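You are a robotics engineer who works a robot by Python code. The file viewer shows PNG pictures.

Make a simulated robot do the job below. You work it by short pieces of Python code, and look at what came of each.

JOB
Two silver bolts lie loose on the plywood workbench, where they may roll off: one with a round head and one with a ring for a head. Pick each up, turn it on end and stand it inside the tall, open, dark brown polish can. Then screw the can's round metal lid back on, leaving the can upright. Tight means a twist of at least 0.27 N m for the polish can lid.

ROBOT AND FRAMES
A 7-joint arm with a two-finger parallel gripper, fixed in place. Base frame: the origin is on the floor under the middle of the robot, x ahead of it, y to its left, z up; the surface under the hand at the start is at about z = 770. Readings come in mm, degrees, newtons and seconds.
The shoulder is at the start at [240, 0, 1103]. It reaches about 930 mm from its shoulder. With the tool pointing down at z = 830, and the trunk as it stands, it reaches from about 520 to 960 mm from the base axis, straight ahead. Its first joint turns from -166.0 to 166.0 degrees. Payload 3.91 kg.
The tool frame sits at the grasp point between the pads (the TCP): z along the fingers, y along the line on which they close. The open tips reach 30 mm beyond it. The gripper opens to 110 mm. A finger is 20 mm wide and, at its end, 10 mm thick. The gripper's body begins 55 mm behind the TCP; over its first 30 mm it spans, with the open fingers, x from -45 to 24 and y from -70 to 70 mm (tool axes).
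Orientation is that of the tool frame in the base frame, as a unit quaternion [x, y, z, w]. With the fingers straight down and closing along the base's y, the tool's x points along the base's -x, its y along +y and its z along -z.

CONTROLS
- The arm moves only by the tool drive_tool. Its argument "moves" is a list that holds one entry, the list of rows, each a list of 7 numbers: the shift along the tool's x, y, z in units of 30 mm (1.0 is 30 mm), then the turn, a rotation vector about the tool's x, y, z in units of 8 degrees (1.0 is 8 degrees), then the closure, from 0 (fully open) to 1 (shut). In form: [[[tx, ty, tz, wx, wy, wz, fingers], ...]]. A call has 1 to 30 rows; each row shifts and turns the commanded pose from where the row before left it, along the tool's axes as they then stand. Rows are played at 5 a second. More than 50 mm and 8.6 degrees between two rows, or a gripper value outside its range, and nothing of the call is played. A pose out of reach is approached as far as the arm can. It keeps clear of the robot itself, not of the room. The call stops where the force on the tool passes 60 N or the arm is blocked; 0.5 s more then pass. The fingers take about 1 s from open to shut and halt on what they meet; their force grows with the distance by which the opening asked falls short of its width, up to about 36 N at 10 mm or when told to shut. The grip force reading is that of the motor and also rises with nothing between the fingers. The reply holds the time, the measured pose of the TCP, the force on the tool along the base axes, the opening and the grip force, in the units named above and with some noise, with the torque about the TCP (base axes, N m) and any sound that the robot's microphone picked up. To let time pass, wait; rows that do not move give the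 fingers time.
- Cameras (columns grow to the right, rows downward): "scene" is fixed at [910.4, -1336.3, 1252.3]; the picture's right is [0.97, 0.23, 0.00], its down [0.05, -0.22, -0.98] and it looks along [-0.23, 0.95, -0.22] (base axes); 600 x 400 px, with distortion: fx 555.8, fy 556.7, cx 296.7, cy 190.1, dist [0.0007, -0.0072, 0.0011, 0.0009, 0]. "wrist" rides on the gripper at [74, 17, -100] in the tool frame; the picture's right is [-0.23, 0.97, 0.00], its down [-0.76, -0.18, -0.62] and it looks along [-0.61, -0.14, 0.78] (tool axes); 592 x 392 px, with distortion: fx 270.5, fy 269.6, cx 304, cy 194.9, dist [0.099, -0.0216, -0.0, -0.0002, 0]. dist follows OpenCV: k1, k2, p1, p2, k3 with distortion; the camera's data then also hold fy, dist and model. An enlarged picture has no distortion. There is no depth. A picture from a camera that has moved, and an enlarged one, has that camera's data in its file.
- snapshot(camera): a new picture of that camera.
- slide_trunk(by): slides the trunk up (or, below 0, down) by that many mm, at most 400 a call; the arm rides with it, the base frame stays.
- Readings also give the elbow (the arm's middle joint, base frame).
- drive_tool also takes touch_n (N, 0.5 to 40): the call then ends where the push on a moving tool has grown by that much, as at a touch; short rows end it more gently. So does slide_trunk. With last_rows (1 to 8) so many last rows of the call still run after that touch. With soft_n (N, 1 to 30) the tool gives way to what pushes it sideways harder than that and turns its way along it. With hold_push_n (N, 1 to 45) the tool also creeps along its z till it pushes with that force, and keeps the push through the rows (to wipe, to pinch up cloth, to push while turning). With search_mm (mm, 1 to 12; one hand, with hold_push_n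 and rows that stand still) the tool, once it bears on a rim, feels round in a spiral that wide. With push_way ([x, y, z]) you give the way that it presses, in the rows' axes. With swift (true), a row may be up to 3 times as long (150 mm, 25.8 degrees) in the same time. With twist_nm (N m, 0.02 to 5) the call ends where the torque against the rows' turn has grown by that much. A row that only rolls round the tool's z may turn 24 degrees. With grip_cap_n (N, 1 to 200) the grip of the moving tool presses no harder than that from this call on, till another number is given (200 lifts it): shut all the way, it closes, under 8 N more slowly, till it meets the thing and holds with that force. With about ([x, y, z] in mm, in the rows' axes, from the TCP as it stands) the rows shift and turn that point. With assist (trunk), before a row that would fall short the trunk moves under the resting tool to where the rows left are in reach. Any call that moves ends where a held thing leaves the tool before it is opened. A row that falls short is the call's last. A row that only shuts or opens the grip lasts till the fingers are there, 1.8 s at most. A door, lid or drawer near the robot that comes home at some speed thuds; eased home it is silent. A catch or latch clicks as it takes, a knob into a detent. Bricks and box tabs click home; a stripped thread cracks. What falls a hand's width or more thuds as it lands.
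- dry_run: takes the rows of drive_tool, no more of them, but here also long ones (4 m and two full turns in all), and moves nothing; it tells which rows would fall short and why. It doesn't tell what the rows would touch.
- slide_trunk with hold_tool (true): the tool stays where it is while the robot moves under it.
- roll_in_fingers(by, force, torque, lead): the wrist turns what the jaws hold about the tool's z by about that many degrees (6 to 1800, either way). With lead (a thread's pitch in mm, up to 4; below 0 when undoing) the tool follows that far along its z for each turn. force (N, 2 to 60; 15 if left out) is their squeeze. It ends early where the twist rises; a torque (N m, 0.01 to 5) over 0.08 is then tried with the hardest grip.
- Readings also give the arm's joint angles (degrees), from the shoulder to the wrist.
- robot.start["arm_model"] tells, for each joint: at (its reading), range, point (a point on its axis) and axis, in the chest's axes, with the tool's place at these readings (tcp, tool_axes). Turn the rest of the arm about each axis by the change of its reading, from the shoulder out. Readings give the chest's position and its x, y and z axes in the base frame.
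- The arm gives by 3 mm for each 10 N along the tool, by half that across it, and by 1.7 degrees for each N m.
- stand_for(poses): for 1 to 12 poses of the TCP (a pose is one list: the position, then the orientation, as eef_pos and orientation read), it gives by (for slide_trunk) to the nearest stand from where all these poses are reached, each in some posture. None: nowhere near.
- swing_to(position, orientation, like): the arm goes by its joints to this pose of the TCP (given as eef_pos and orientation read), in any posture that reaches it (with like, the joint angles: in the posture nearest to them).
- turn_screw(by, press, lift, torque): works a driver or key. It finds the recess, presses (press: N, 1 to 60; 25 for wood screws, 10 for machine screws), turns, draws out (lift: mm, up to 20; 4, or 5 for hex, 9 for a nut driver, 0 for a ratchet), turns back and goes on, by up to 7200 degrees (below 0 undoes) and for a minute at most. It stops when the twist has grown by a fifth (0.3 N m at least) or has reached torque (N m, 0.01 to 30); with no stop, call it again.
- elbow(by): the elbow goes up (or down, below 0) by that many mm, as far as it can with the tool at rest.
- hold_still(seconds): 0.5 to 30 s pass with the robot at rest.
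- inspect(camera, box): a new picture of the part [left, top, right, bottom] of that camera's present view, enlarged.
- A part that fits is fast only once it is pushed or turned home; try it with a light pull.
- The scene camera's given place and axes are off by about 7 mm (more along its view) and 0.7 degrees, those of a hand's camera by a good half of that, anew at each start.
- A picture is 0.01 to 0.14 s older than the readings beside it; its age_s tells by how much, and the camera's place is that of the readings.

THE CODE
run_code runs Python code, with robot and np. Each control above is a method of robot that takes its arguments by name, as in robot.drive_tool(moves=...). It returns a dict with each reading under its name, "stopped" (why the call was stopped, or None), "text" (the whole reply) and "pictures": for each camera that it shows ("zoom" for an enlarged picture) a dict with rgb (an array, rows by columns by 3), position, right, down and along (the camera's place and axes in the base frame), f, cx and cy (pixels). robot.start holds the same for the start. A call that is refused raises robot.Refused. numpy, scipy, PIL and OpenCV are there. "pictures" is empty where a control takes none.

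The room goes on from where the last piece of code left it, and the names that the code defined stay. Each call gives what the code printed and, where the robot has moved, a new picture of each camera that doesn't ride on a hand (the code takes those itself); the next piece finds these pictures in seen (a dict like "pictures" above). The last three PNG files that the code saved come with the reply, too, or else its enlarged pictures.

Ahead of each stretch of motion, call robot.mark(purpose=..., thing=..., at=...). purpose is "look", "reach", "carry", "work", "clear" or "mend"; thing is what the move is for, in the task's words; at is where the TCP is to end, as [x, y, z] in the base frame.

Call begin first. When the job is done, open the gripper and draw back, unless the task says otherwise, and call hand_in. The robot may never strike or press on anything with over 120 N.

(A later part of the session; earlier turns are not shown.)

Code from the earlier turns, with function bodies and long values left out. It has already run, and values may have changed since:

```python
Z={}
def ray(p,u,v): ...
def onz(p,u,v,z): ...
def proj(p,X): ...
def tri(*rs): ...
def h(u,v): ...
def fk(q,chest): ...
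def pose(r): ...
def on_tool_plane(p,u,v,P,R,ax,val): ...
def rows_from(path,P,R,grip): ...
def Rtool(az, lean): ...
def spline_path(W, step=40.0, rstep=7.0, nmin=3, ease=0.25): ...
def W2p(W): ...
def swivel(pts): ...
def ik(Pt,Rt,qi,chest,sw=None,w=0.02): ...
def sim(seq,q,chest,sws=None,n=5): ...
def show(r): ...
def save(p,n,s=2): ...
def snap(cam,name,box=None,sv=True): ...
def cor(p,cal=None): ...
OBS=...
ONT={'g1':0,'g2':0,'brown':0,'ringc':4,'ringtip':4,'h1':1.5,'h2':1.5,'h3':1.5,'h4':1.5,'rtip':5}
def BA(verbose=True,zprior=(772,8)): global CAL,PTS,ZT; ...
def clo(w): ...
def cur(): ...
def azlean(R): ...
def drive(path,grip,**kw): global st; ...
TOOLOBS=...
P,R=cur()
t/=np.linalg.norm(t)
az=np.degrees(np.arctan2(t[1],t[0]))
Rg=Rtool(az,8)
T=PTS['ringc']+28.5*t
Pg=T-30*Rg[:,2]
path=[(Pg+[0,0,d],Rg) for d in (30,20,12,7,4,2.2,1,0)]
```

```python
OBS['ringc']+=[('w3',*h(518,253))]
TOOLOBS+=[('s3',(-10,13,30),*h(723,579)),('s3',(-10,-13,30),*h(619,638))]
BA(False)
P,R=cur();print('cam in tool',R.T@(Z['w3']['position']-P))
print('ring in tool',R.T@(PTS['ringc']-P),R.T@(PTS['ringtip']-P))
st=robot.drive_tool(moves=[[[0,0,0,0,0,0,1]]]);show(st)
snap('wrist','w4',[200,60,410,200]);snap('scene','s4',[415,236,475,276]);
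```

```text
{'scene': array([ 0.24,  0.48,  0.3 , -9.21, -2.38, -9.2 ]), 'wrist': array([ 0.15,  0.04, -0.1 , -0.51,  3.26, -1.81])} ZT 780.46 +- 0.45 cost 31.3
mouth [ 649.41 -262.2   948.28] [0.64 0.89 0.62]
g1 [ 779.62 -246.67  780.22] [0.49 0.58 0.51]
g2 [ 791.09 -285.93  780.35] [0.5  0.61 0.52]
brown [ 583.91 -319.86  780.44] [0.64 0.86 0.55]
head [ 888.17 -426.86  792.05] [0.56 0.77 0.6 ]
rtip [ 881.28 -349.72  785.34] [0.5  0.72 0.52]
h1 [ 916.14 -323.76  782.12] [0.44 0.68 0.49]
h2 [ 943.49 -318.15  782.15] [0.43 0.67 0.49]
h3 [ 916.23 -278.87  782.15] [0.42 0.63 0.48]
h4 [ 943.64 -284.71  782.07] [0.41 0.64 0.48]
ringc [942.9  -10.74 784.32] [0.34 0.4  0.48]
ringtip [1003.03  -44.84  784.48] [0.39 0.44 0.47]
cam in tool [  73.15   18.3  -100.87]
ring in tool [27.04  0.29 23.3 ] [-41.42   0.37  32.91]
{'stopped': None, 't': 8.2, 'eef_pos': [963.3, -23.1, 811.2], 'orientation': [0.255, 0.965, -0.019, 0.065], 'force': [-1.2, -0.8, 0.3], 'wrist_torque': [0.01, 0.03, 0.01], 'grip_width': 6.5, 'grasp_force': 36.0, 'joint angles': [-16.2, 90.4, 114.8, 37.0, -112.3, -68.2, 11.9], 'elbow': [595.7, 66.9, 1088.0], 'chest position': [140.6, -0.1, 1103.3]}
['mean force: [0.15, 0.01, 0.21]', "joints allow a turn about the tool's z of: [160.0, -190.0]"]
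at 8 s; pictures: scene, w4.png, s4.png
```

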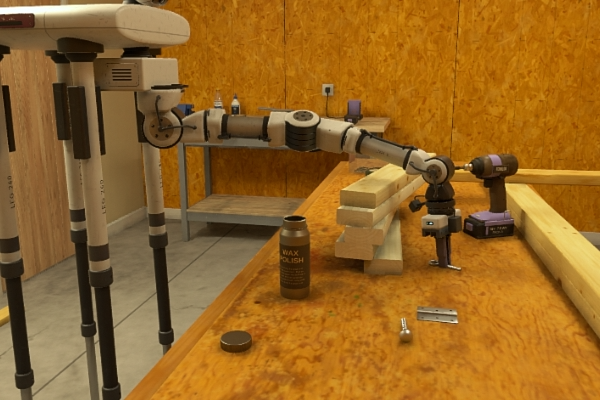

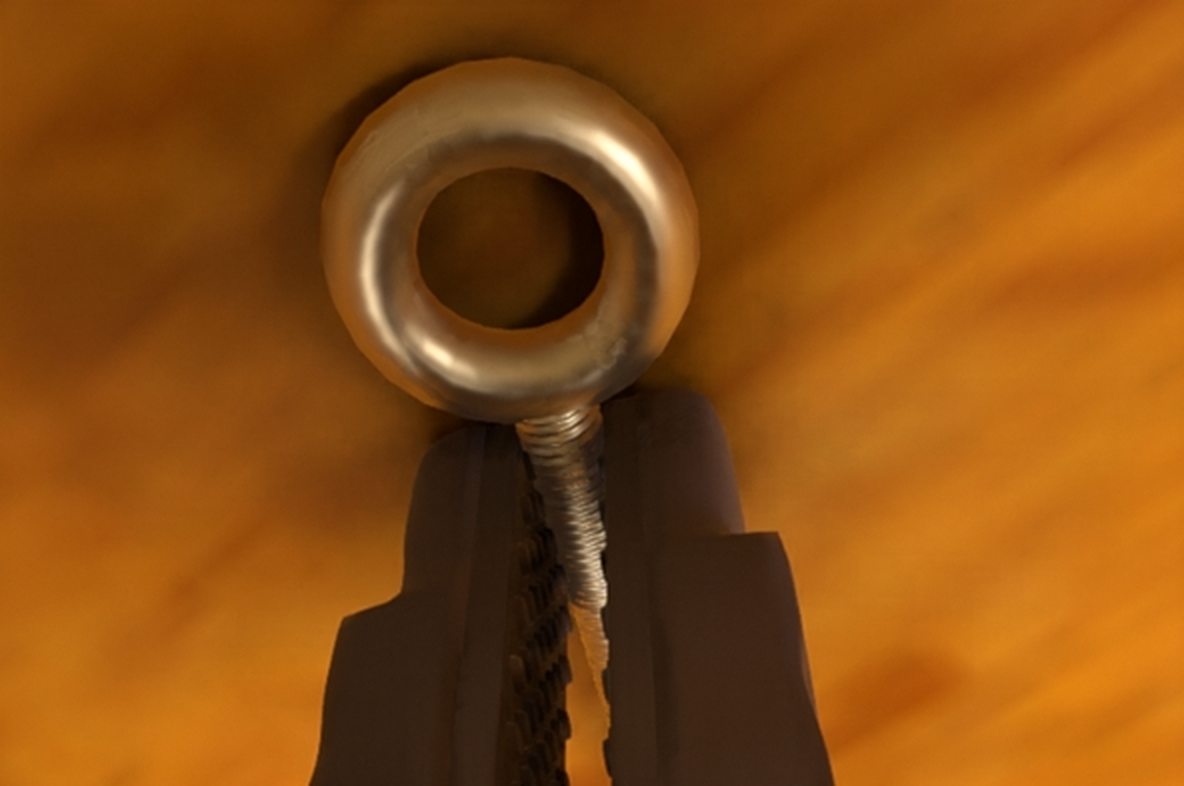

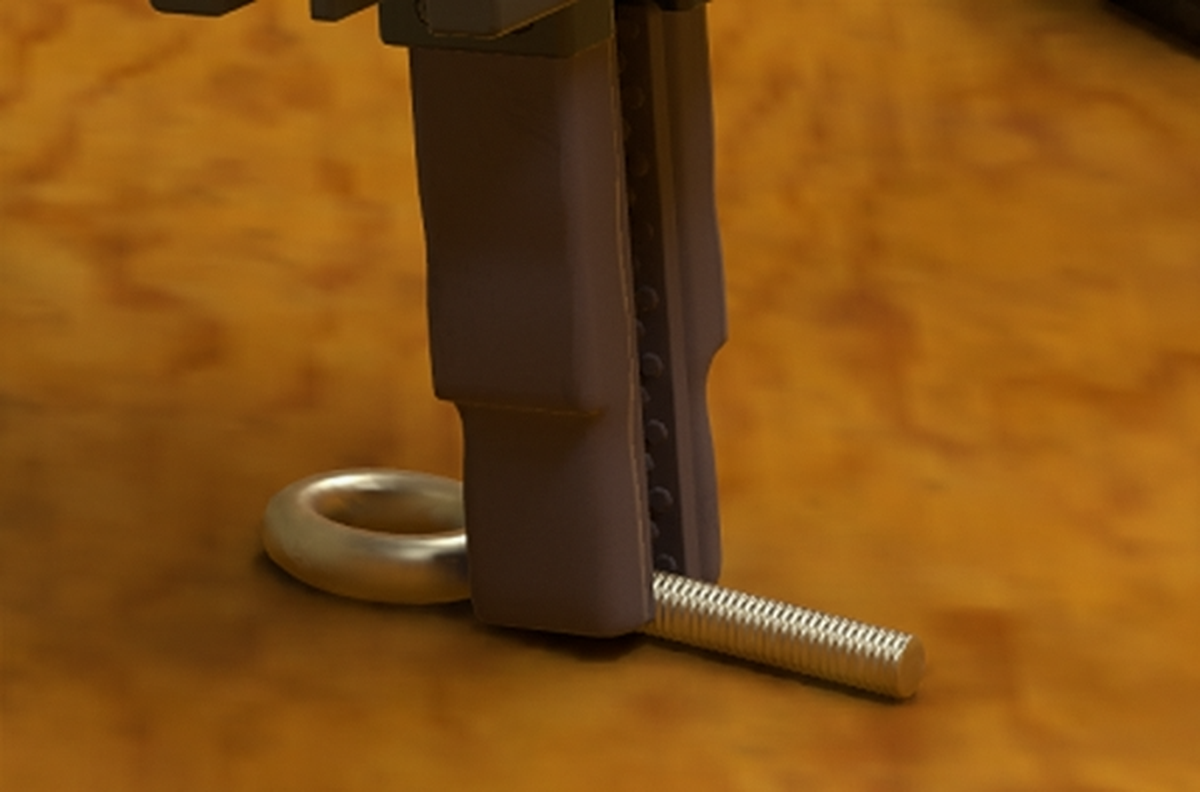

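```python
def boxd(X,c0,c1,z0,z1,w=89):
    # board: right edge from c0 toward c1, 630 long, w wide to the left
    u=np.array(c1,float)-c0;u/=np.linalg.norm(u);v=np.array([-u[1],u[0]])
    a=(X[:,:2]-c0)@u;b=(X[:,:2]-c0)@v
    d=np.stack([np.maximum(np.maximum(-a,a-650),0),np.maximum(np.maximum(-b,b-w),0),np.maximum(np.maximum(z0-X[:,2],X[:,2]-z1),0)],1)
    return np.linalg.norm(d,axis=1)
BO=[((805,-84),(815,-37),932,971),((802,-114),(816,-50),894,933),((825,-117),(827,-51),856,895),((805,-125),(807,-51),818,857),((870,-102),(866,-38),780,819)]
def stackd(X): return np.min([boxd(X,*b) for b in BO],0)
def cand(X):
    r=np.linalg.norm(X[:,:2]-PTS['mouth'][:2],axis=1)
    return np.minimum(np.hypot(np.maximum(r-24,0),np.maximum(X[:,2]-PTS['mouth'][2],0)),np.hypot(np.maximum(r-32,0),np.maximum(X[:,2]-930,0)))
HP=np.array([(x,y,z) for x in (-45,24) for y in (-70,0,70) for z in (-55,-110)]+[(x,y,z) for x in (-10,10) for y in (-25,0,25) for z in (30,0,-30)]+[(x,y,z) for x in (65,98) for y in (0,38) for z in (-92,-130)],float)
def check(path,extra=None,q=None):
    q=np.array(st['joint angles']) if q is None else q;c=np.array(st['chest position'])
    for p,r in path:
        q,e=ik(p,r,q,c);pts=fk(q,c)[2]
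        H=p+(HP if extra is None else np.vstack([HP,extra]))@r.T
        A=np.vstack([np.linspace(pts[3],pts[5],12),np.linspace(pts[5],p-r[:,2]*120,4)])
        print(p.round().astype(int),np.round(azlean(r)).astype(int),'q',q.round().astype(int),'e%.1f'%e,'hand-stack %.0f arm-stack %.0f hand-can %.0f arm-can %.0f low %.0f'%(stackd(H).min(),stackd(A).min()-55,cand(H).min(),cand(A).min()-55,H[:,2].min()-ZT))
    return q
ringT=np.array([27.5,0,23.3]);tipT=np.array([-41,0,32.9])
azd=110;Rd=Rtool(azd,-82)
Pd=PTS['mouth']+[0,0,20]-Rd@tipT;print(Pd,Rd@(tipT-ringT))
P,R=cur();a0,l0=azlean(R)
path=spline_path([[*P,a0,l0],[P[0]-3,P[1]-6,865,a0+1,l0],[925,-115,975,-8,0],[850,-225,1025,30,-20],[745,-262,1040,72,-50],[660,-243,1035,102,-75],[*Pd,azd,-82]],step=40,rstep=7.6)
print(len(path));check(path,[tipT,ringT])
print(robot.dry_run(moves=[rows_from(path,P,R,1)])['text'])
```

```text
[ 640.22 -236.95 1013.46] [ -0.01   0.03 -69.17]
27
[963 -24 825] [-30   8] q [ -17   92  115   39 -112  -69   11] e0.0 hand-stack 29 arm-stack 24 hand-can 283 arm-can 259 low 13
[961 -27 851] [-29   8] q [ -18   95  114   41 -113  -70    9] e0.0 hand-stack 31 arm-stack 47 hand-can 281 arm-can 269 low 40
[957 -37 888] [-27   7] q [ -18   98  114   44 -114  -73    5] e0.0 hand-stack 34 arm-stack 74 hand-can 273 arm-can 278 low 76
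[949 -57 919] [-22   6] q [ -17  101  114   45 -115  -76   -2] e0.0 hand-stack 43 arm-stack 86 hand-can 260 arm-can 278 low 108
[940 -82 947] [-17   4] q [ -14  104  114   44 -116  -80  -10] e0.0 hand-stack 68 arm-stack 102 hand-can 251 arm-can 274 low 136
[ 928 -108  970] [-10   1] q [ -10  105  114   42 -118  -85  -18] e0.0 hand-stack 92 arm-stack 117 hand-can 245 arm-can 268 low 157
[ 916 -132  985] [-3 -2] q [  -7  106  114   40 -120  -90  -25] e0.0 hand-stack 92 arm-stack 129 hand-can 236 arm-can 261 low 170
[ 904 -155  997] [ 3 -5] q [  -4  106  114   36 -122  -94  -32] e0.0 hand-stack 95 arm-stack 140 hand-can 221 arm-can 253 low 180
[ 891 -176 1006] [10 -9] q [  -1  106  114   33 -124  -98  -39] e0.0 hand-stack 93 arm-stack 151 hand-can 203 arm-can 245 low 187
[ 879 -196 1014] [ 16 -12] q [   1  106  113   31 -126 -100  -46] e0.0 hand-stack 98 arm-stack 160 hand-can 187 arm-can 240 low 193
[ 866 -212 1020] [ 23 -16] q [   1  106  112   32 -129 -102  -54] e0.0 hand-stack 108 arm-stack 165 hand-can 175 arm-can 240 low 197
[ 852 -224 1024] [ 29 -19] q [  -1  106  110   36 -133 -101  -63] e0.0 hand-stack 113 arm-stack 166 hand-can 164 arm-can 236 low 199
[ 838 -232 1028] [ 35 -23] q [  -4  107  109   41 -137  -99  -72] e0.0 hand-stack 114 arm-stack 163 hand-can 149 arm-can 229 low 201
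[ 824 -240 1031] [ 41 -27] q [  -8  107  107   48 -141  -95  -80] e0.0 hand-stack 109 arm-stack 159 hand-can 134 arm-can 220 low 203
[ 809 -247 1034] [ 47 -31] q [ -12  108  105   55 -145  -90  -87] e0.0 hand-stack 109 arm-stack 153 hand-can 121 arm-can 211 low 204
[ 794 -253 1036] [ 53 -36] q [ -17  108  104   62 -148  -84  -93] e0.0 hand-stack 113 arm-stack 145 hand-can 110 arm-can 199 low 205
[ 779 -257 1038] [ 59 -40] q [ -21  108  102   70 -151  -77  -99] e0.0 hand-stack 118 arm-stack 137 hand-can 99 arm-can 187 low 206
[ 764 -260 1039] [ 65 -44] q [ -26  108  100   78 -153  -69 -103] e0.0 hand-stack 123 arm-stack 129 hand-can 88 arm-can 174 low 207
[ 749 -262 1040] [ 71 -49] q [ -31  108   99   86 -155  -61 -107] e0.0 hand-stack 126 arm-stack 121 hand-can 80 arm-can 160 low 207
[ 733 -261 1040] [ 76 -53] q [ -36  107   98   94 -157  -52 -110] e0.0 hand-stack 122 arm-stack 113 hand-can 71 arm-can 147 low 207
[ 717 -259 1040] [ 82 -58] q [ -41  106   97  102 -158  -43 -112] e0.0 hand-stack 112 arm-stack 104 hand-can 58 arm-can 134 low 207
[ 700 -255 1039] [ 88 -63] q [ -45  105   96  109 -158  -33 -114] e0.0 hand-stack 99 arm-stack 93 hand-can 47 arm-can 123 low 207
[ 684 -250 1038] [ 93 -67] q [ -50  103   96  117 -158  -23 -114] e0.0 hand-stack 87 arm-stack 84 hand-can 41 arm-can 115 low 207
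[ 669 -245 1036] [ 99 -72] q [ -54  101   97  124 -158  -13 -114] e0.0 hand-stack 76 arm-stack 82 hand-can 39 arm-can 108 low 207
[ 654 -241 1032] [104 -77] q [ -57   98   98  130 -157   -3 -113] e0.0 hand-stack 66 arm-stack 87 hand-can 36 arm-can 103 low 204
[ 645 -238 1020] [108 -80] q [ -58   95  101  134 -155    4 -112] e0.0 hand-stack 63 arm-stack 88 hand-can 26 arm-can 95 low 194
[ 640 -237 1013] [110 -82] q [ -59   93  102  135 -154    7 -110] e0.0 hand-stack 66 arm-stack 90 hand-can 20 arm-can 92 low 188
every row is in reach
at 8 s; pictures: scene
```

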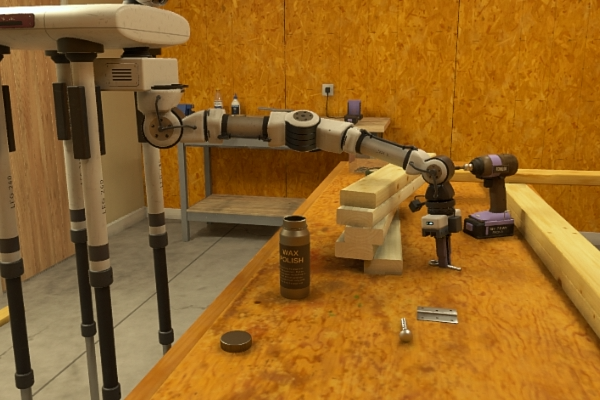

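```python
robot.mark(purpose='carry',thing='bolt with a ring for a head',at=[float(Pd[0]),float(Pd[1]),965.])
drive(path,1)
snap('wrist','w5');snap('wrist','w5z',[200,60,425,290]);snap('scene','s5',[245,160,350,235]);
```

```text
{'stopped': 'stopped in row 11: the held thing left the tool; the commanded pose is now the measured one', 't': 10.7, 'eef_pos': [876.5, -200.8, 1015.0], 'orientation': [-0.159, 0.981, -0.014, -0.111], 'force': [0.1, 0.4, 0.0], 'wrist_torque': [0.03, 0.02, 0.01], 'grip_width': 0.1, 'grasp_force': 27.9, 'joint angles': [1.4, 104.9, 111.7, 29.8, -125.4, -101.6, -48.6], 'elbow': [594.5, -41.5, 1182.5], 'chest position': [140.6, -0.2, 1102.8]}
["joints allow a turn about the tool's z of: [220.0, -130.0]", 'stopped in row 11: the held thing left the tool; the commanded pose is now the measured one']
err [236.28  36.15   1.54] [ 68.83 -32.82 -79.54]
at 11 s; pictures: scene, w5.png, w5z.png, s5.png
```

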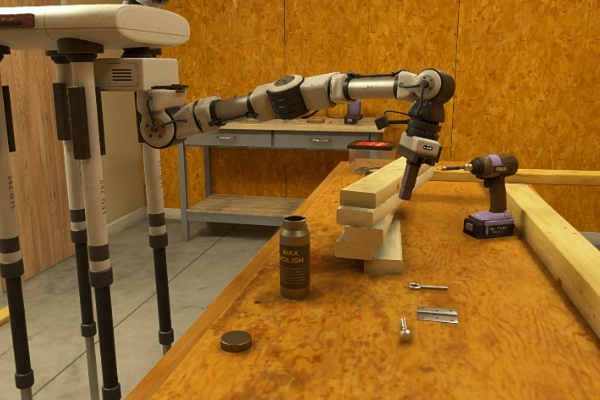

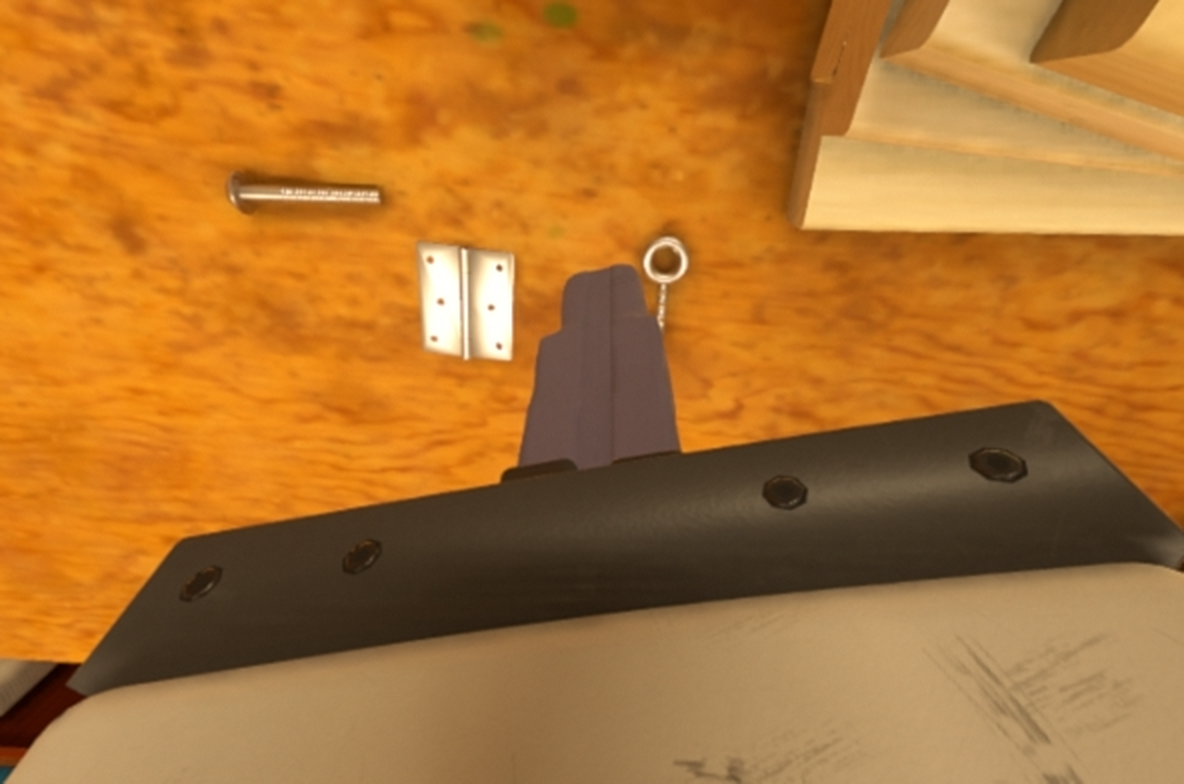

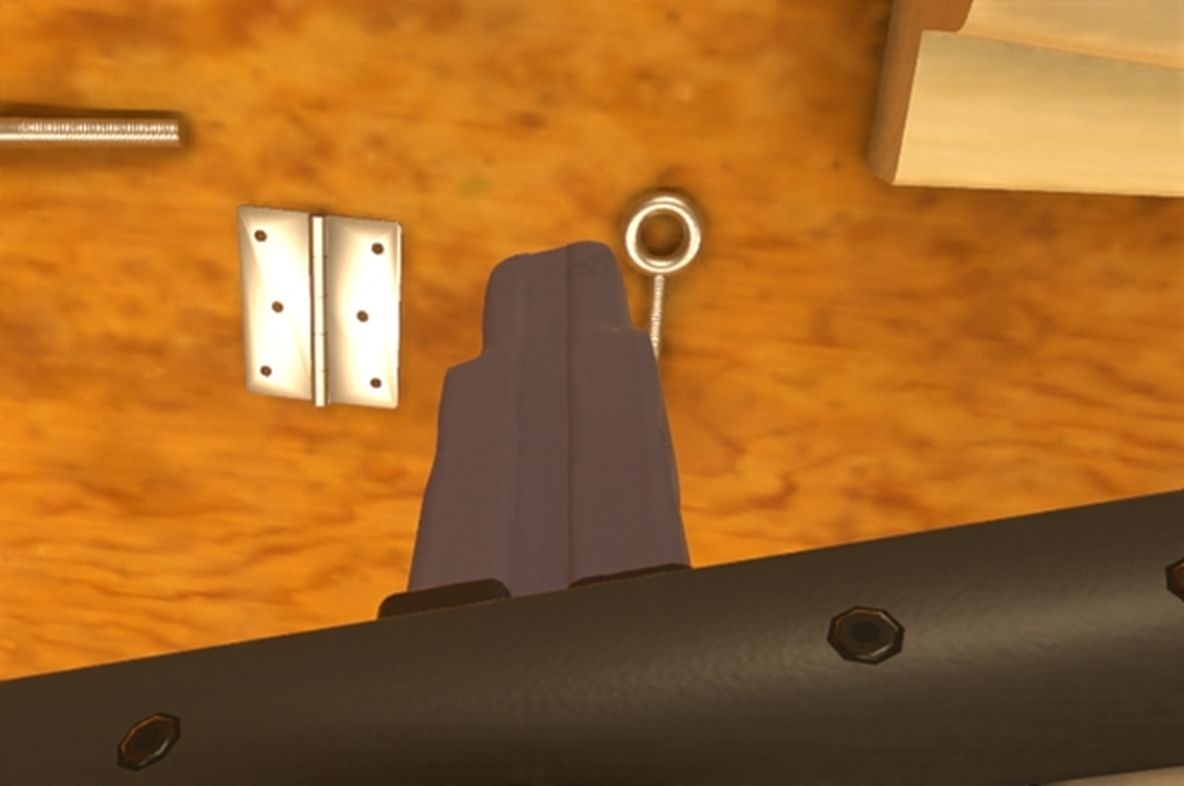

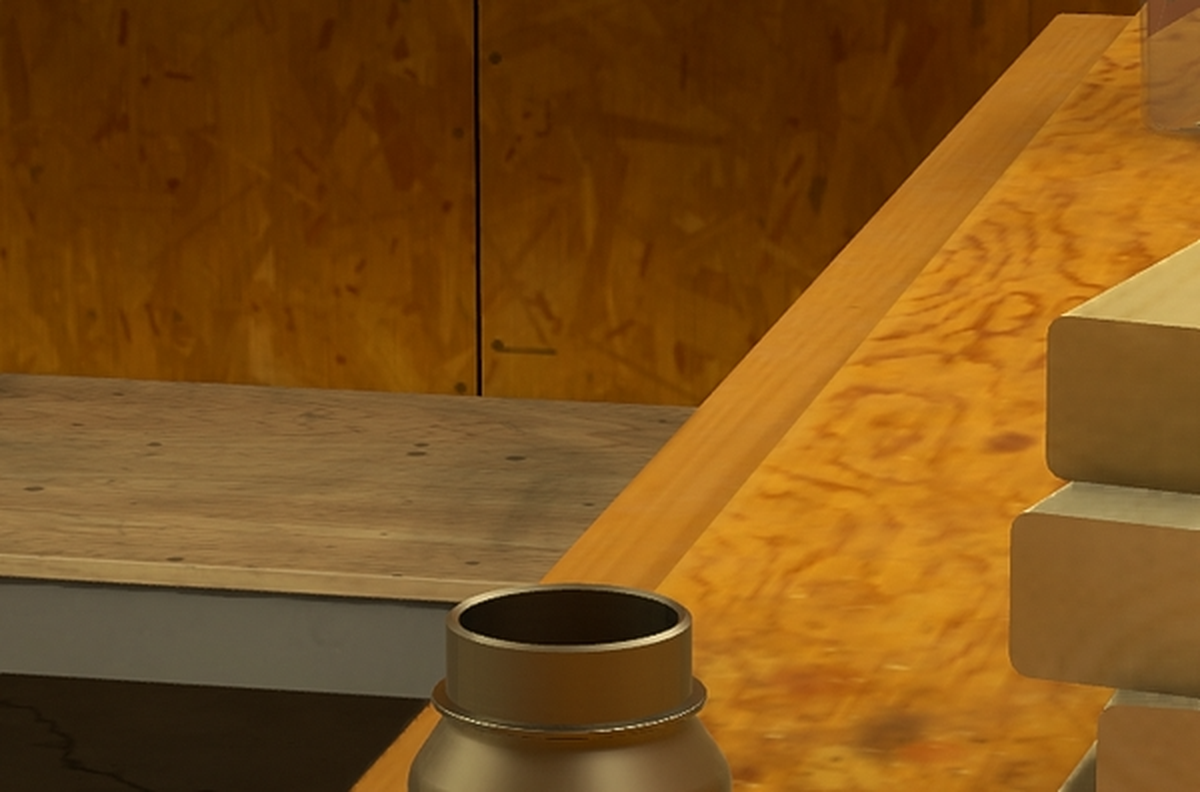

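```python
snap('scene','s6',[398,268,458,308]);snap('wrist','w6a',[105,65,270,190]);snap('wrist','w6b',[275,105,385,180]);
```

```text
at 11 s; pictures: s6.png, w6a.png, w6b.png
```

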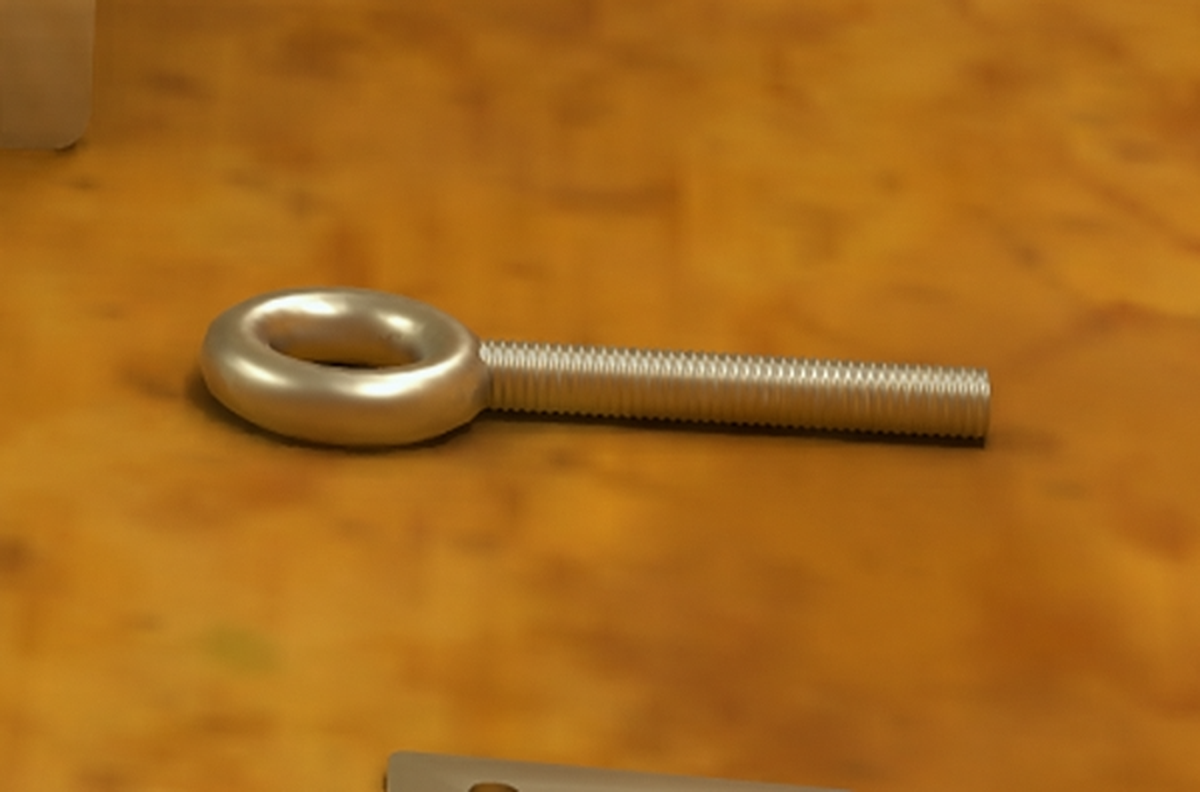

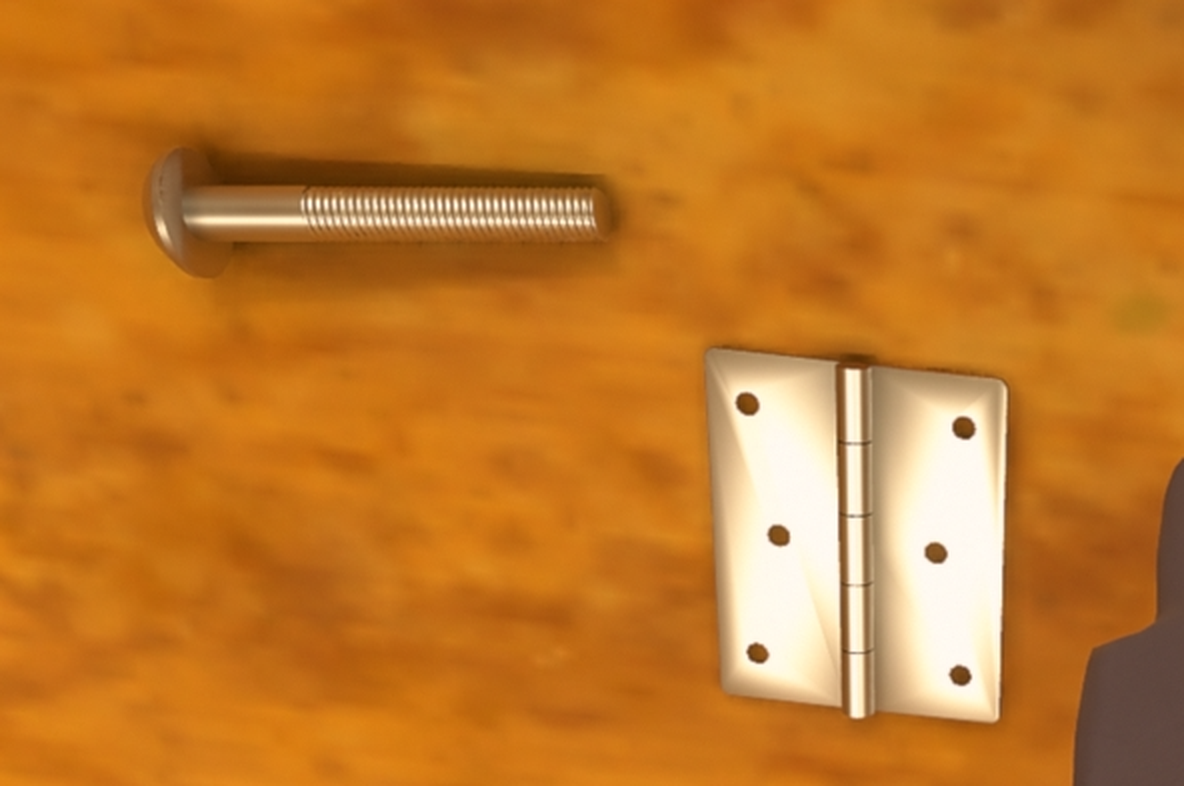

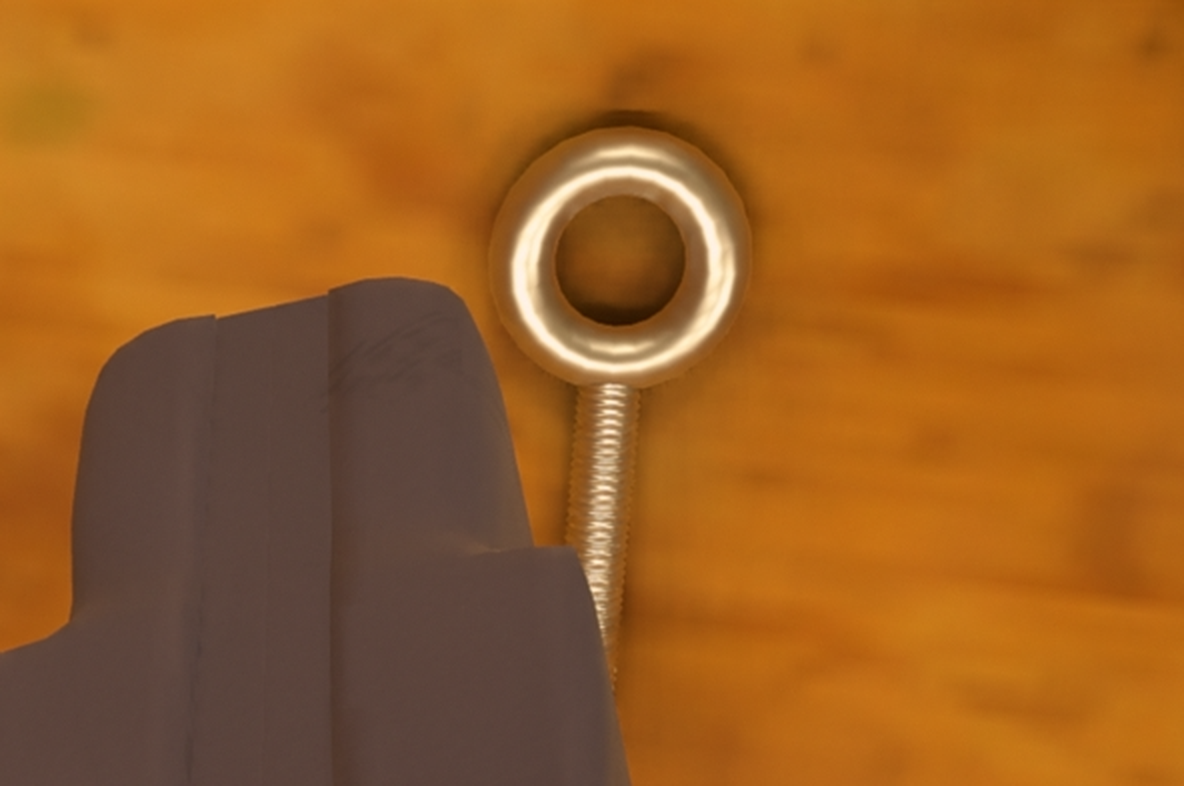

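```python
OBS['h1']+=[('w6a',*h(747.5,403))];OBS['h2']+=[('w6a',*h(779,535))];OBS['h3']+=[('w6a',*h(963.5,427))];OBS['h4']+=[('w6a',*h(935.5,552))]
OBS['rtip']+=[('w6a',*h(603,213))];OBS['g1']+=[('w5',*h(561,14))]
OBS['ring2']=[('s6',*h(346,366)),('w6b',*h(620,260))];ONT['ring2']=4.1
OBS['g3']=[('s6',*h(243,648)),('w6b',*h(46,110)),('w2hinge',*h(243,122)),('w1wood',*h(785,668))];ONT['g3']=0
BA()
P,R=cur();print('cam in tool',R.T@(Z['w5']['position']-P))
tip2=onz(cor(Z['s6']),*h(988,403),ZT+4);print('tip2',tip2,np.linalg.norm(tip2-PTS['ring2']))
# ring size from each view gives its range
for k,(a,b,v),n in [('w1ring',(445,696,190),'ringc'),('w2ring',(382,678,203),'ringc'),('w3',(328,707,243),'ringc'),('w6b',(490,751,258),'ring2'),('s6',(200,494,366),'ring2'),('s2z',(267,526,612),'ringc')]:
    c=cor(Z[k]);print(k,(b-a)/2/c['f']*((PTS[n]-c['position'])@c['along']))
P3,R3=pose(Z['w3']['st']);print(R3.T@(PTS['ringc']-P3),R3.T@(PTS['ringtip']-P3))
c=cor(Z['w6b']);print('closed tip',on_tool_plane(c,*h(268,306),P,R,0,10))
```

```text
{'scene': array([ 0.21,  0.43,  0.33, -7.69, -3.21, -8.07]), 'wrist': array([ 0.17,  0.11, -0.13, -0.67,  2.99, -1.98])} ZT 780.53 +- 0.43 cost 40.0
mouth [ 649.55 -261.28  948.4 ] [0.59 0.84 0.61]
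g1 [ 779.83 -245.74  780.3 ] [0.42 0.45 0.48]
g2 [ 791.32 -285.02  780.39] [0.44 0.54 0.51]
brown [ 584.12 -318.99  780.57] [0.58 0.8  0.54]
head [ 888.4  -425.58  792.05] [0.47 0.65 0.59]
rtip [ 881.41 -348.18  785.44] [0.4  0.49 0.51]
h1 [ 916.22 -322.45  782.26] [0.35 0.46 0.47]
h2 [ 943.54 -316.88  782.28] [0.34 0.46 0.47]
h3 [ 916.28 -277.87  782.24] [0.34 0.43 0.46]
h4 [ 943.63 -283.57  782.19] [0.33 0.43 0.46]
ringc [942.57 -10.27 784.39] [0.31 0.36 0.47]
ringtip [1002.7   -44.22  784.52] [0.35 0.38 0.47]
ring2 [ 899.21 -172.13  784.58] [0.37 0.46 0.51]
g3 [ 889.79 -242.93  780.27] [0.34 0.42 0.45]
('g1', 'wcan', array([0.58, 0.39]))
('head', 'wcan', array([-0.37,  0.72]))
('g3', 's6', array([-0.6 ,  0.34]))
((-10, -55, 30), 'f1', array([0.28, 0.69]))
((10, 55, 30), 'f2', array([-1.04,  0.08]))
((-10, 55, 30), 'f2', array([-0.96,  0.72]))
((10, 55, 30), 's1hand', array([-0.31, -0.89]))
((-10, 55, 30), 's1hand', array([-0.13, -1.19]))
((-10, -55, 30), 's1hand', array([ 0.99, -1.02]))
((10, -15, 30), 'w2ring', array([1.26, 0.18]))
((-10, -15, 30), 's2z', array([ 0.67, -0.44]))
((-10, 13, 30), 's3', array([0.23, 1.45]))
((-10, -13, 30), 's3', array([0.38, 1.19]))
cam in tool [  73.02   18.79 -100.55]
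tip2 [ 968.19 -167.81  784.53] 69.11535199189115
w1ring 30.93198618873429
w2ring 31.549942528996436
w3 31.719668391233352
w6b 31.536603074624615
s6 32.56746219374073
s2z 32.08815770661215
[27.53  0.54 23.15] [-40.84   0.74  32.78]
closed tip [10.    0.43 29.52]
at 11 s; pictures: none, as the robot has not moved
```

```python
CM=np.array([73.1,17.9,-100.1])
def campose(p):
    P,R=pose(p['st']);return p['position']-R@CM
c=cor(Z['w6b']);sh=onz(c,*h(600,540),ZT+4);t=sh-PTS['ring2'];print('az wrist',np.degrees(np.arctan2(t[1],t[0])))
t=tip2-PTS['ring2'];t[2]=0;t/=np.linalg.norm(t);az=np.degrees(np.arctan2(t[1],t[0]))
Rg=Rtool(az,0);T=PTS['ring2']+27.5*t;T[2]=ZT;Pg=T-30*Rg[:,2];print(az,Pg)
P,R=cur()
path=spline_path([[*P,*azlean(R)],[920,-176,900,az+1,-1],[*(Pg+[0,0,13]),az,0]],step=35)
check(path+[(Pg,Rg)])
d=robot.dry_run(moves=[rows_from(path+[(Pg,Rg)],P,R,0.7)])['text'];print(d)
```

```text
az wrist 4.924456725099928
3.5845117757266056 [ 926.66 -170.41  810.53]
[ 882 -198 1006] [ 17 -11] q [   1  105  112   31 -124  -99  -47] e0.0 hand-stack 98 arm-stack 156 hand-can 199 arm-can 233 low 194
[ 892 -192  986] [13 -8] q [   0  104  113   33 -122  -96  -43] e0.0 hand-stack 94 arm-stack 144 hand-can 203 arm-can 226 low 174
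[ 905 -185  956] [ 9 -5] q [  -1  102  114   35 -120  -90  -39] e0.0 hand-stack 85 arm-stack 126 hand-can 188 arm-can 216 low 145
[ 915 -179  924] [ 6 -2] q [  -2  100  115   37 -117  -85  -37] e0.0 hand-stack 84 arm-stack 111 hand-can 177 arm-can 203 low 113
[ 921 -175  892] [ 4 -1] q [  -2   98  116   37 -116  -82  -35] e0.0 hand-stack 64 arm-stack 89 hand-can 169 arm-can 188 low 81
[ 925 -172  859] [4 0] q [  -2   95  117   35 -115  -79  -34] e0.0 hand-stack 40 arm-stack 62 hand-can 166 arm-can 171 low 48
[ 926 -171  835] [4 0] q [  -1   93  117   34 -115  -78  -33] e0.0 hand-stack 35 arm-stack 43 hand-can 166 arm-can 159 low 25
[ 927 -170  824] [4 0] q [  -1   92  117   33 -114  -77  -32] e0.0 hand-stack 30 arm-stack 34 hand-can 166 arm-can 153 low 13
[ 927 -170  811] [4 0] q [   0   90  118   31 -114  -76  -32] e0.0 hand-stack 23 arm-stack 24 hand-can 166 arm-can 146 low 0
every row is in reach
at 11 s; pictures: scene
```

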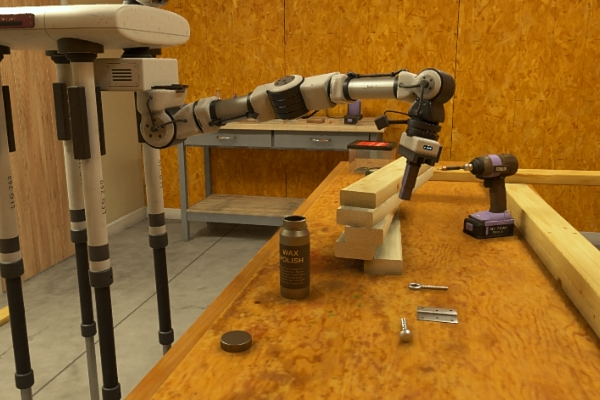

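```python
robot.mark(purpose='mend',thing='bolt with a ring for a head',at=Pg.tolist())
drive(path,clo(26))
p=snap('wrist','w7',[200,45,410,185]);snap('scene','s7',[398,262,458,302]);print(campose(p))
```

```text
{'stopped': None, 't': 12.8, 'eef_pos': [926.0, -171.2, 823.1], 'orientation': [-0.032, 0.999, 0.0, -0.001], 'force': [-0.1, -0.4, -0.3], 'wrist_torque': [-0.01, -0.01, -0.03], 'grip_width': 25.9, 'grasp_force': 0.1, 'joint angles': [-0.5, 91.0, 116.0, 32.1, -113.0, -77.4, -32.6], 'elbow': [601.8, -27.3, 1090.6], 'chest position': [139.3, 0.1, 1101.4]}
["joints allow a turn about the tool's z of: [200.0, -140.0]"]
err [-0.66 -0.79 -0.43] [-0.    0.11  0.08]
[ 925.8  -169.69  822.95]
at 13 s; pictures: scene, w7.png, s7.png
```

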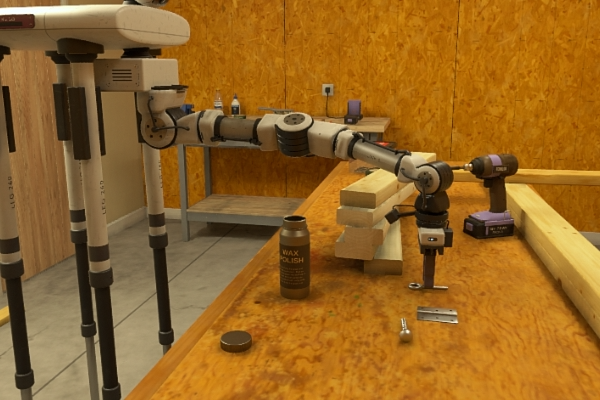

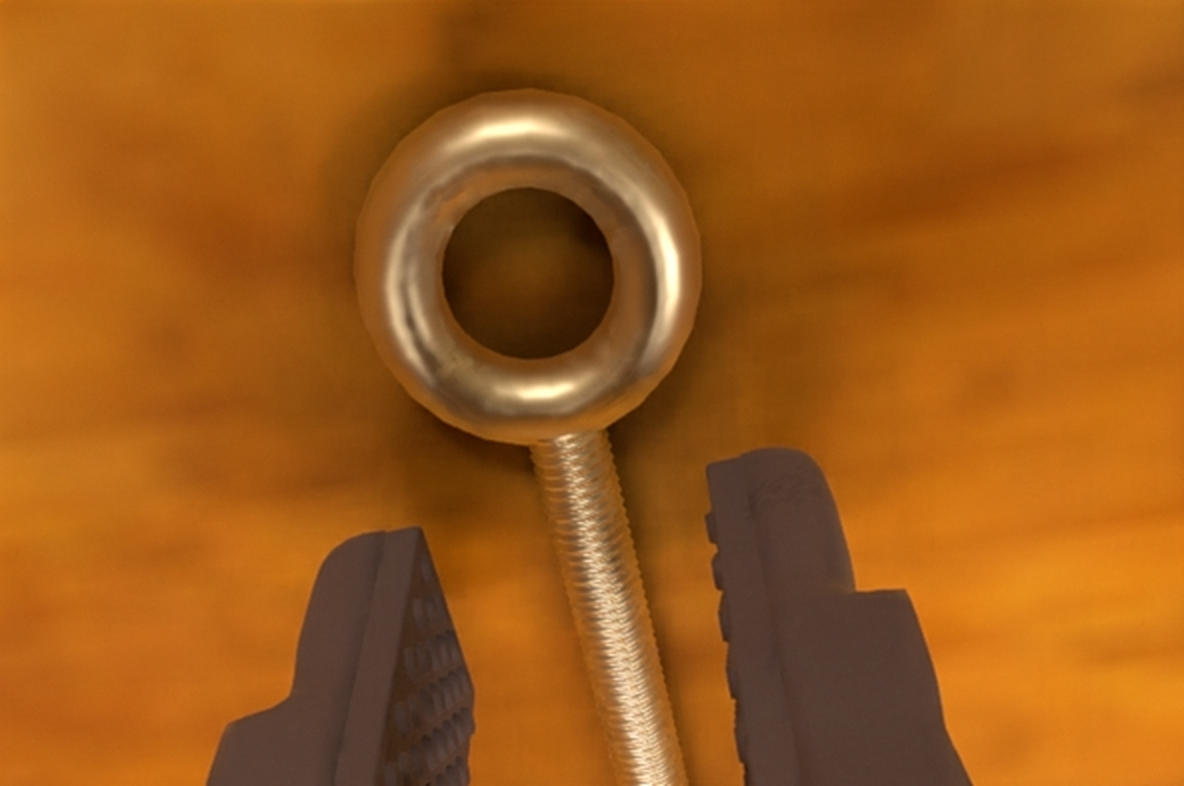

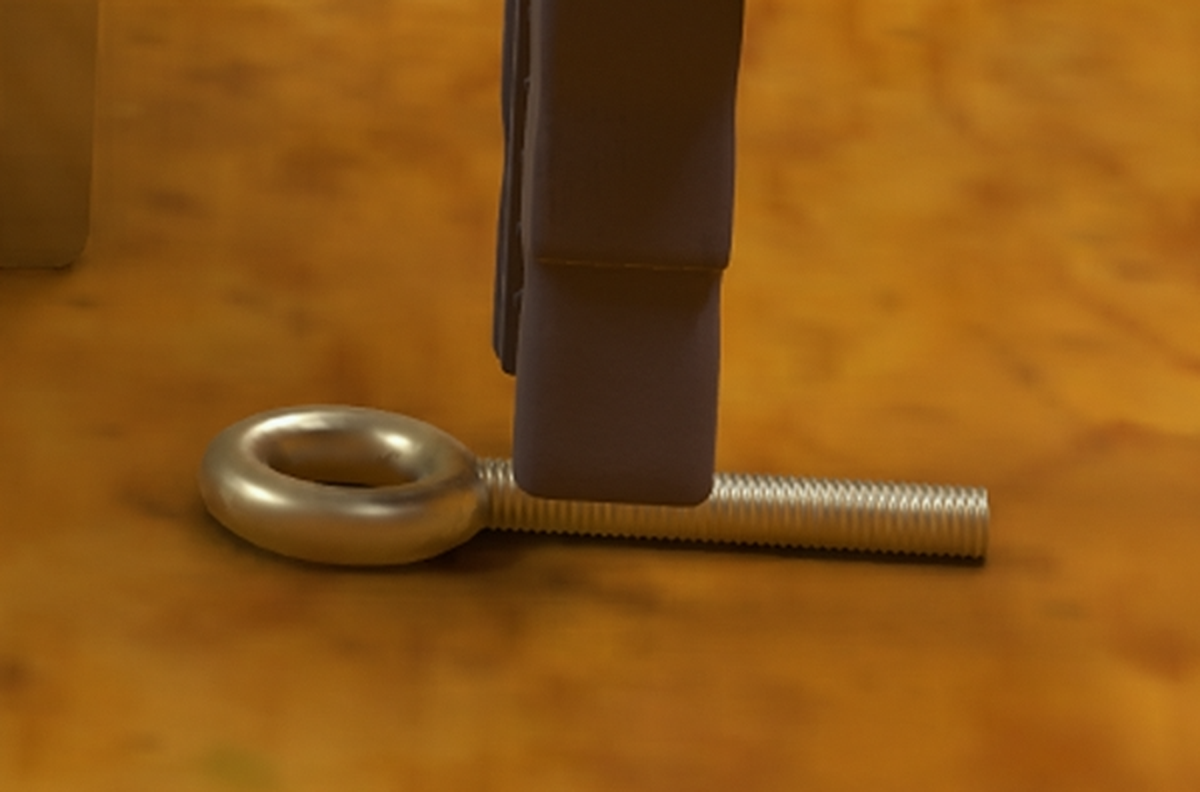

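```python
rows=[[0,0,d/30,0,0,0,clo(26)] for d in [4,3.5,2.5,1.2]+[0.7]*9]
st=robot.drive_tool(moves=[rows],touch_n=2);show(st)
p=snap('wrist','w8',[200,45,410,185]);snap('scene','s8',[398,262,458,302]);print(campose(p))
```

```text
{'stopped': "stopped in row 10: the force on the tool changed by as much as was asked; the commanded pose now lies on the row's line, as far along as the tool got", 't': 15.2, 'eef_pos': [926.4, -169.4, 809.7], 'orientation': [-0.032, 0.999, 0.0, -0.001], 'force': [0.3, 0.2, -0.1], 'wrist_torque': [-0.02, 0.0, 0.03], 'grip_width': 25.9, 'grasp_force': 0.1, 'joint angles': [-0.1, 89.7, 115.8, 31.2, -112.2, -76.7, -32.2], 'elbow': [598.1, -29.4, 1084.1], 'chest position': [139.4, 0.1, 1101.4]}
["joints allow a turn about the tool's z of: [200.0, -140.0]", "stopped in row 10: the force on the tool changed by as much as was asked; the commanded pose now lies on the row's line, as far along as the tool got"]
[ 925.5  -170.29  809.95]
at 15 s; pictures: scene, w8.png, s8.png
```

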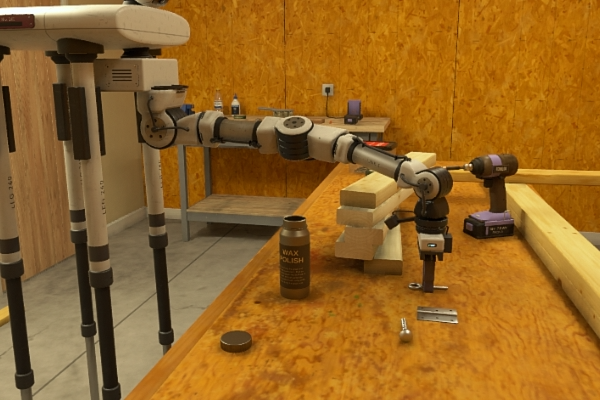

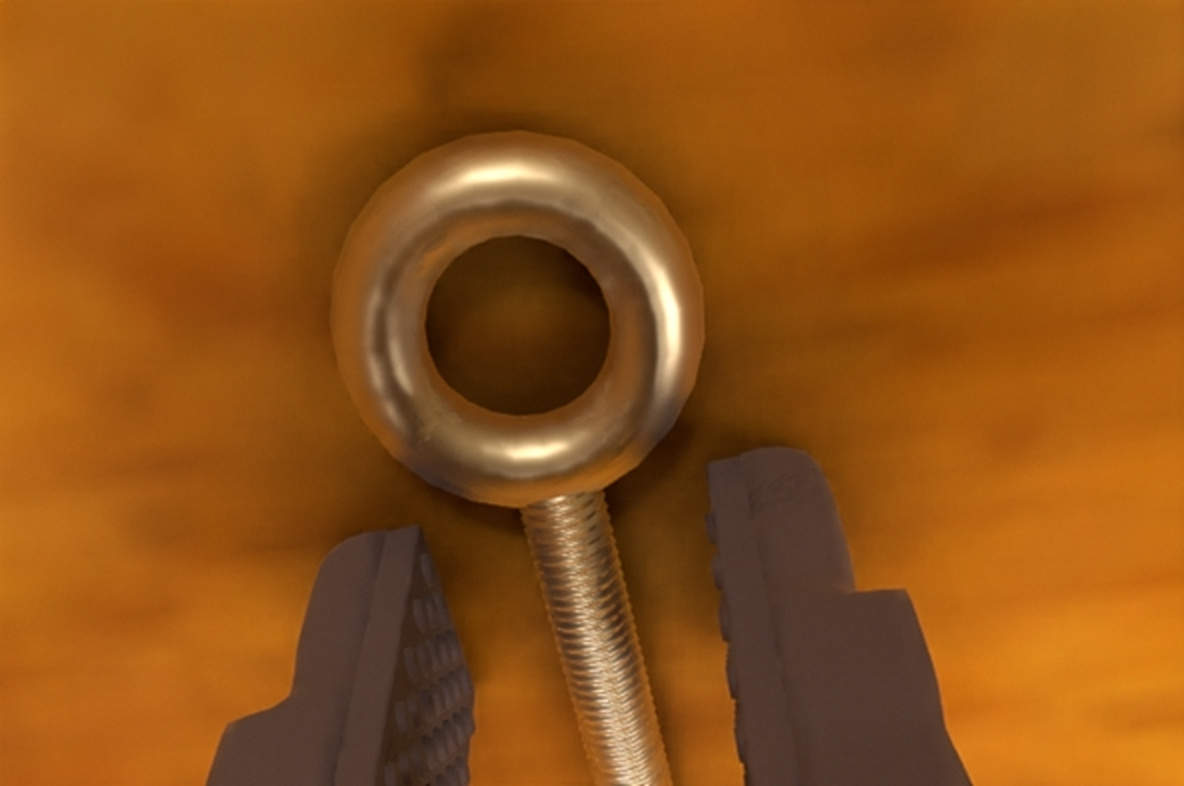

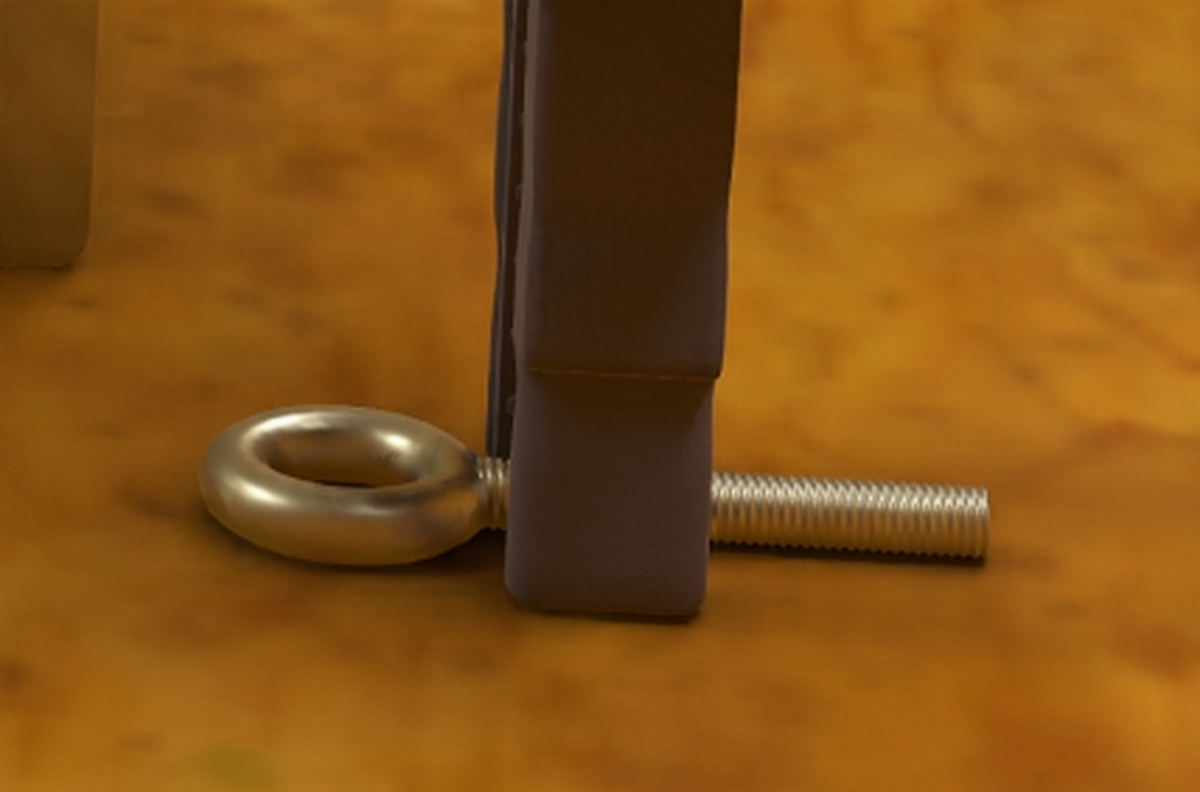

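```python
P,R=cur();Pc=campose(Z['w8'])
rc=on_tool_plane(cor(Z['w8']),*h(518,328),Pc,R,2,26);print('ring in tool',rc)
dx=float(np.clip(28.0-rc[0],0,2));print(dx)
st=robot.drive_tool(moves=[[[-dx/30,0,0,0,0,0,1],[0,0,0,0,0,0,1]]+[[0,0,0,0,0,0,1]]*3],grip_cap_n=16);show(st)
p=snap('wrist','w9',[200,45,410,185]);snap('scene','s9',[398,262,458,302]);print(campose(p))
```

```text
ring in tool [26.77  0.73 26.  ]
1.2278754249011854
{'stopped': None, 't': 16.5, 'eef_pos': [927.0, -171.6, 810.3], 'orientation': [-0.032, 0.999, 0.0, -0.001], 'force': [0.4, 0.5, -0.2], 'wrist_torque': [0.0, 0.01, -0.03], 'grip_width': 7.0, 'grasp_force': 14.3, 'joint angles': [0.4, 89.4, 115.6, 30.0, -112.3, -77.0, -31.7], 'elbow': [599.3, -34.0, 1082.1], 'chest position': [139.4, 0.1, 1101.4]}
['mean force: [0.16, 0.04, 0.53]', "joints allow a turn about the tool's z of: [200.0, -140.0]"]
[ 927.3  -170.99  811.75]
at 17 s; pictures: scene, w9.png, s9.png
```

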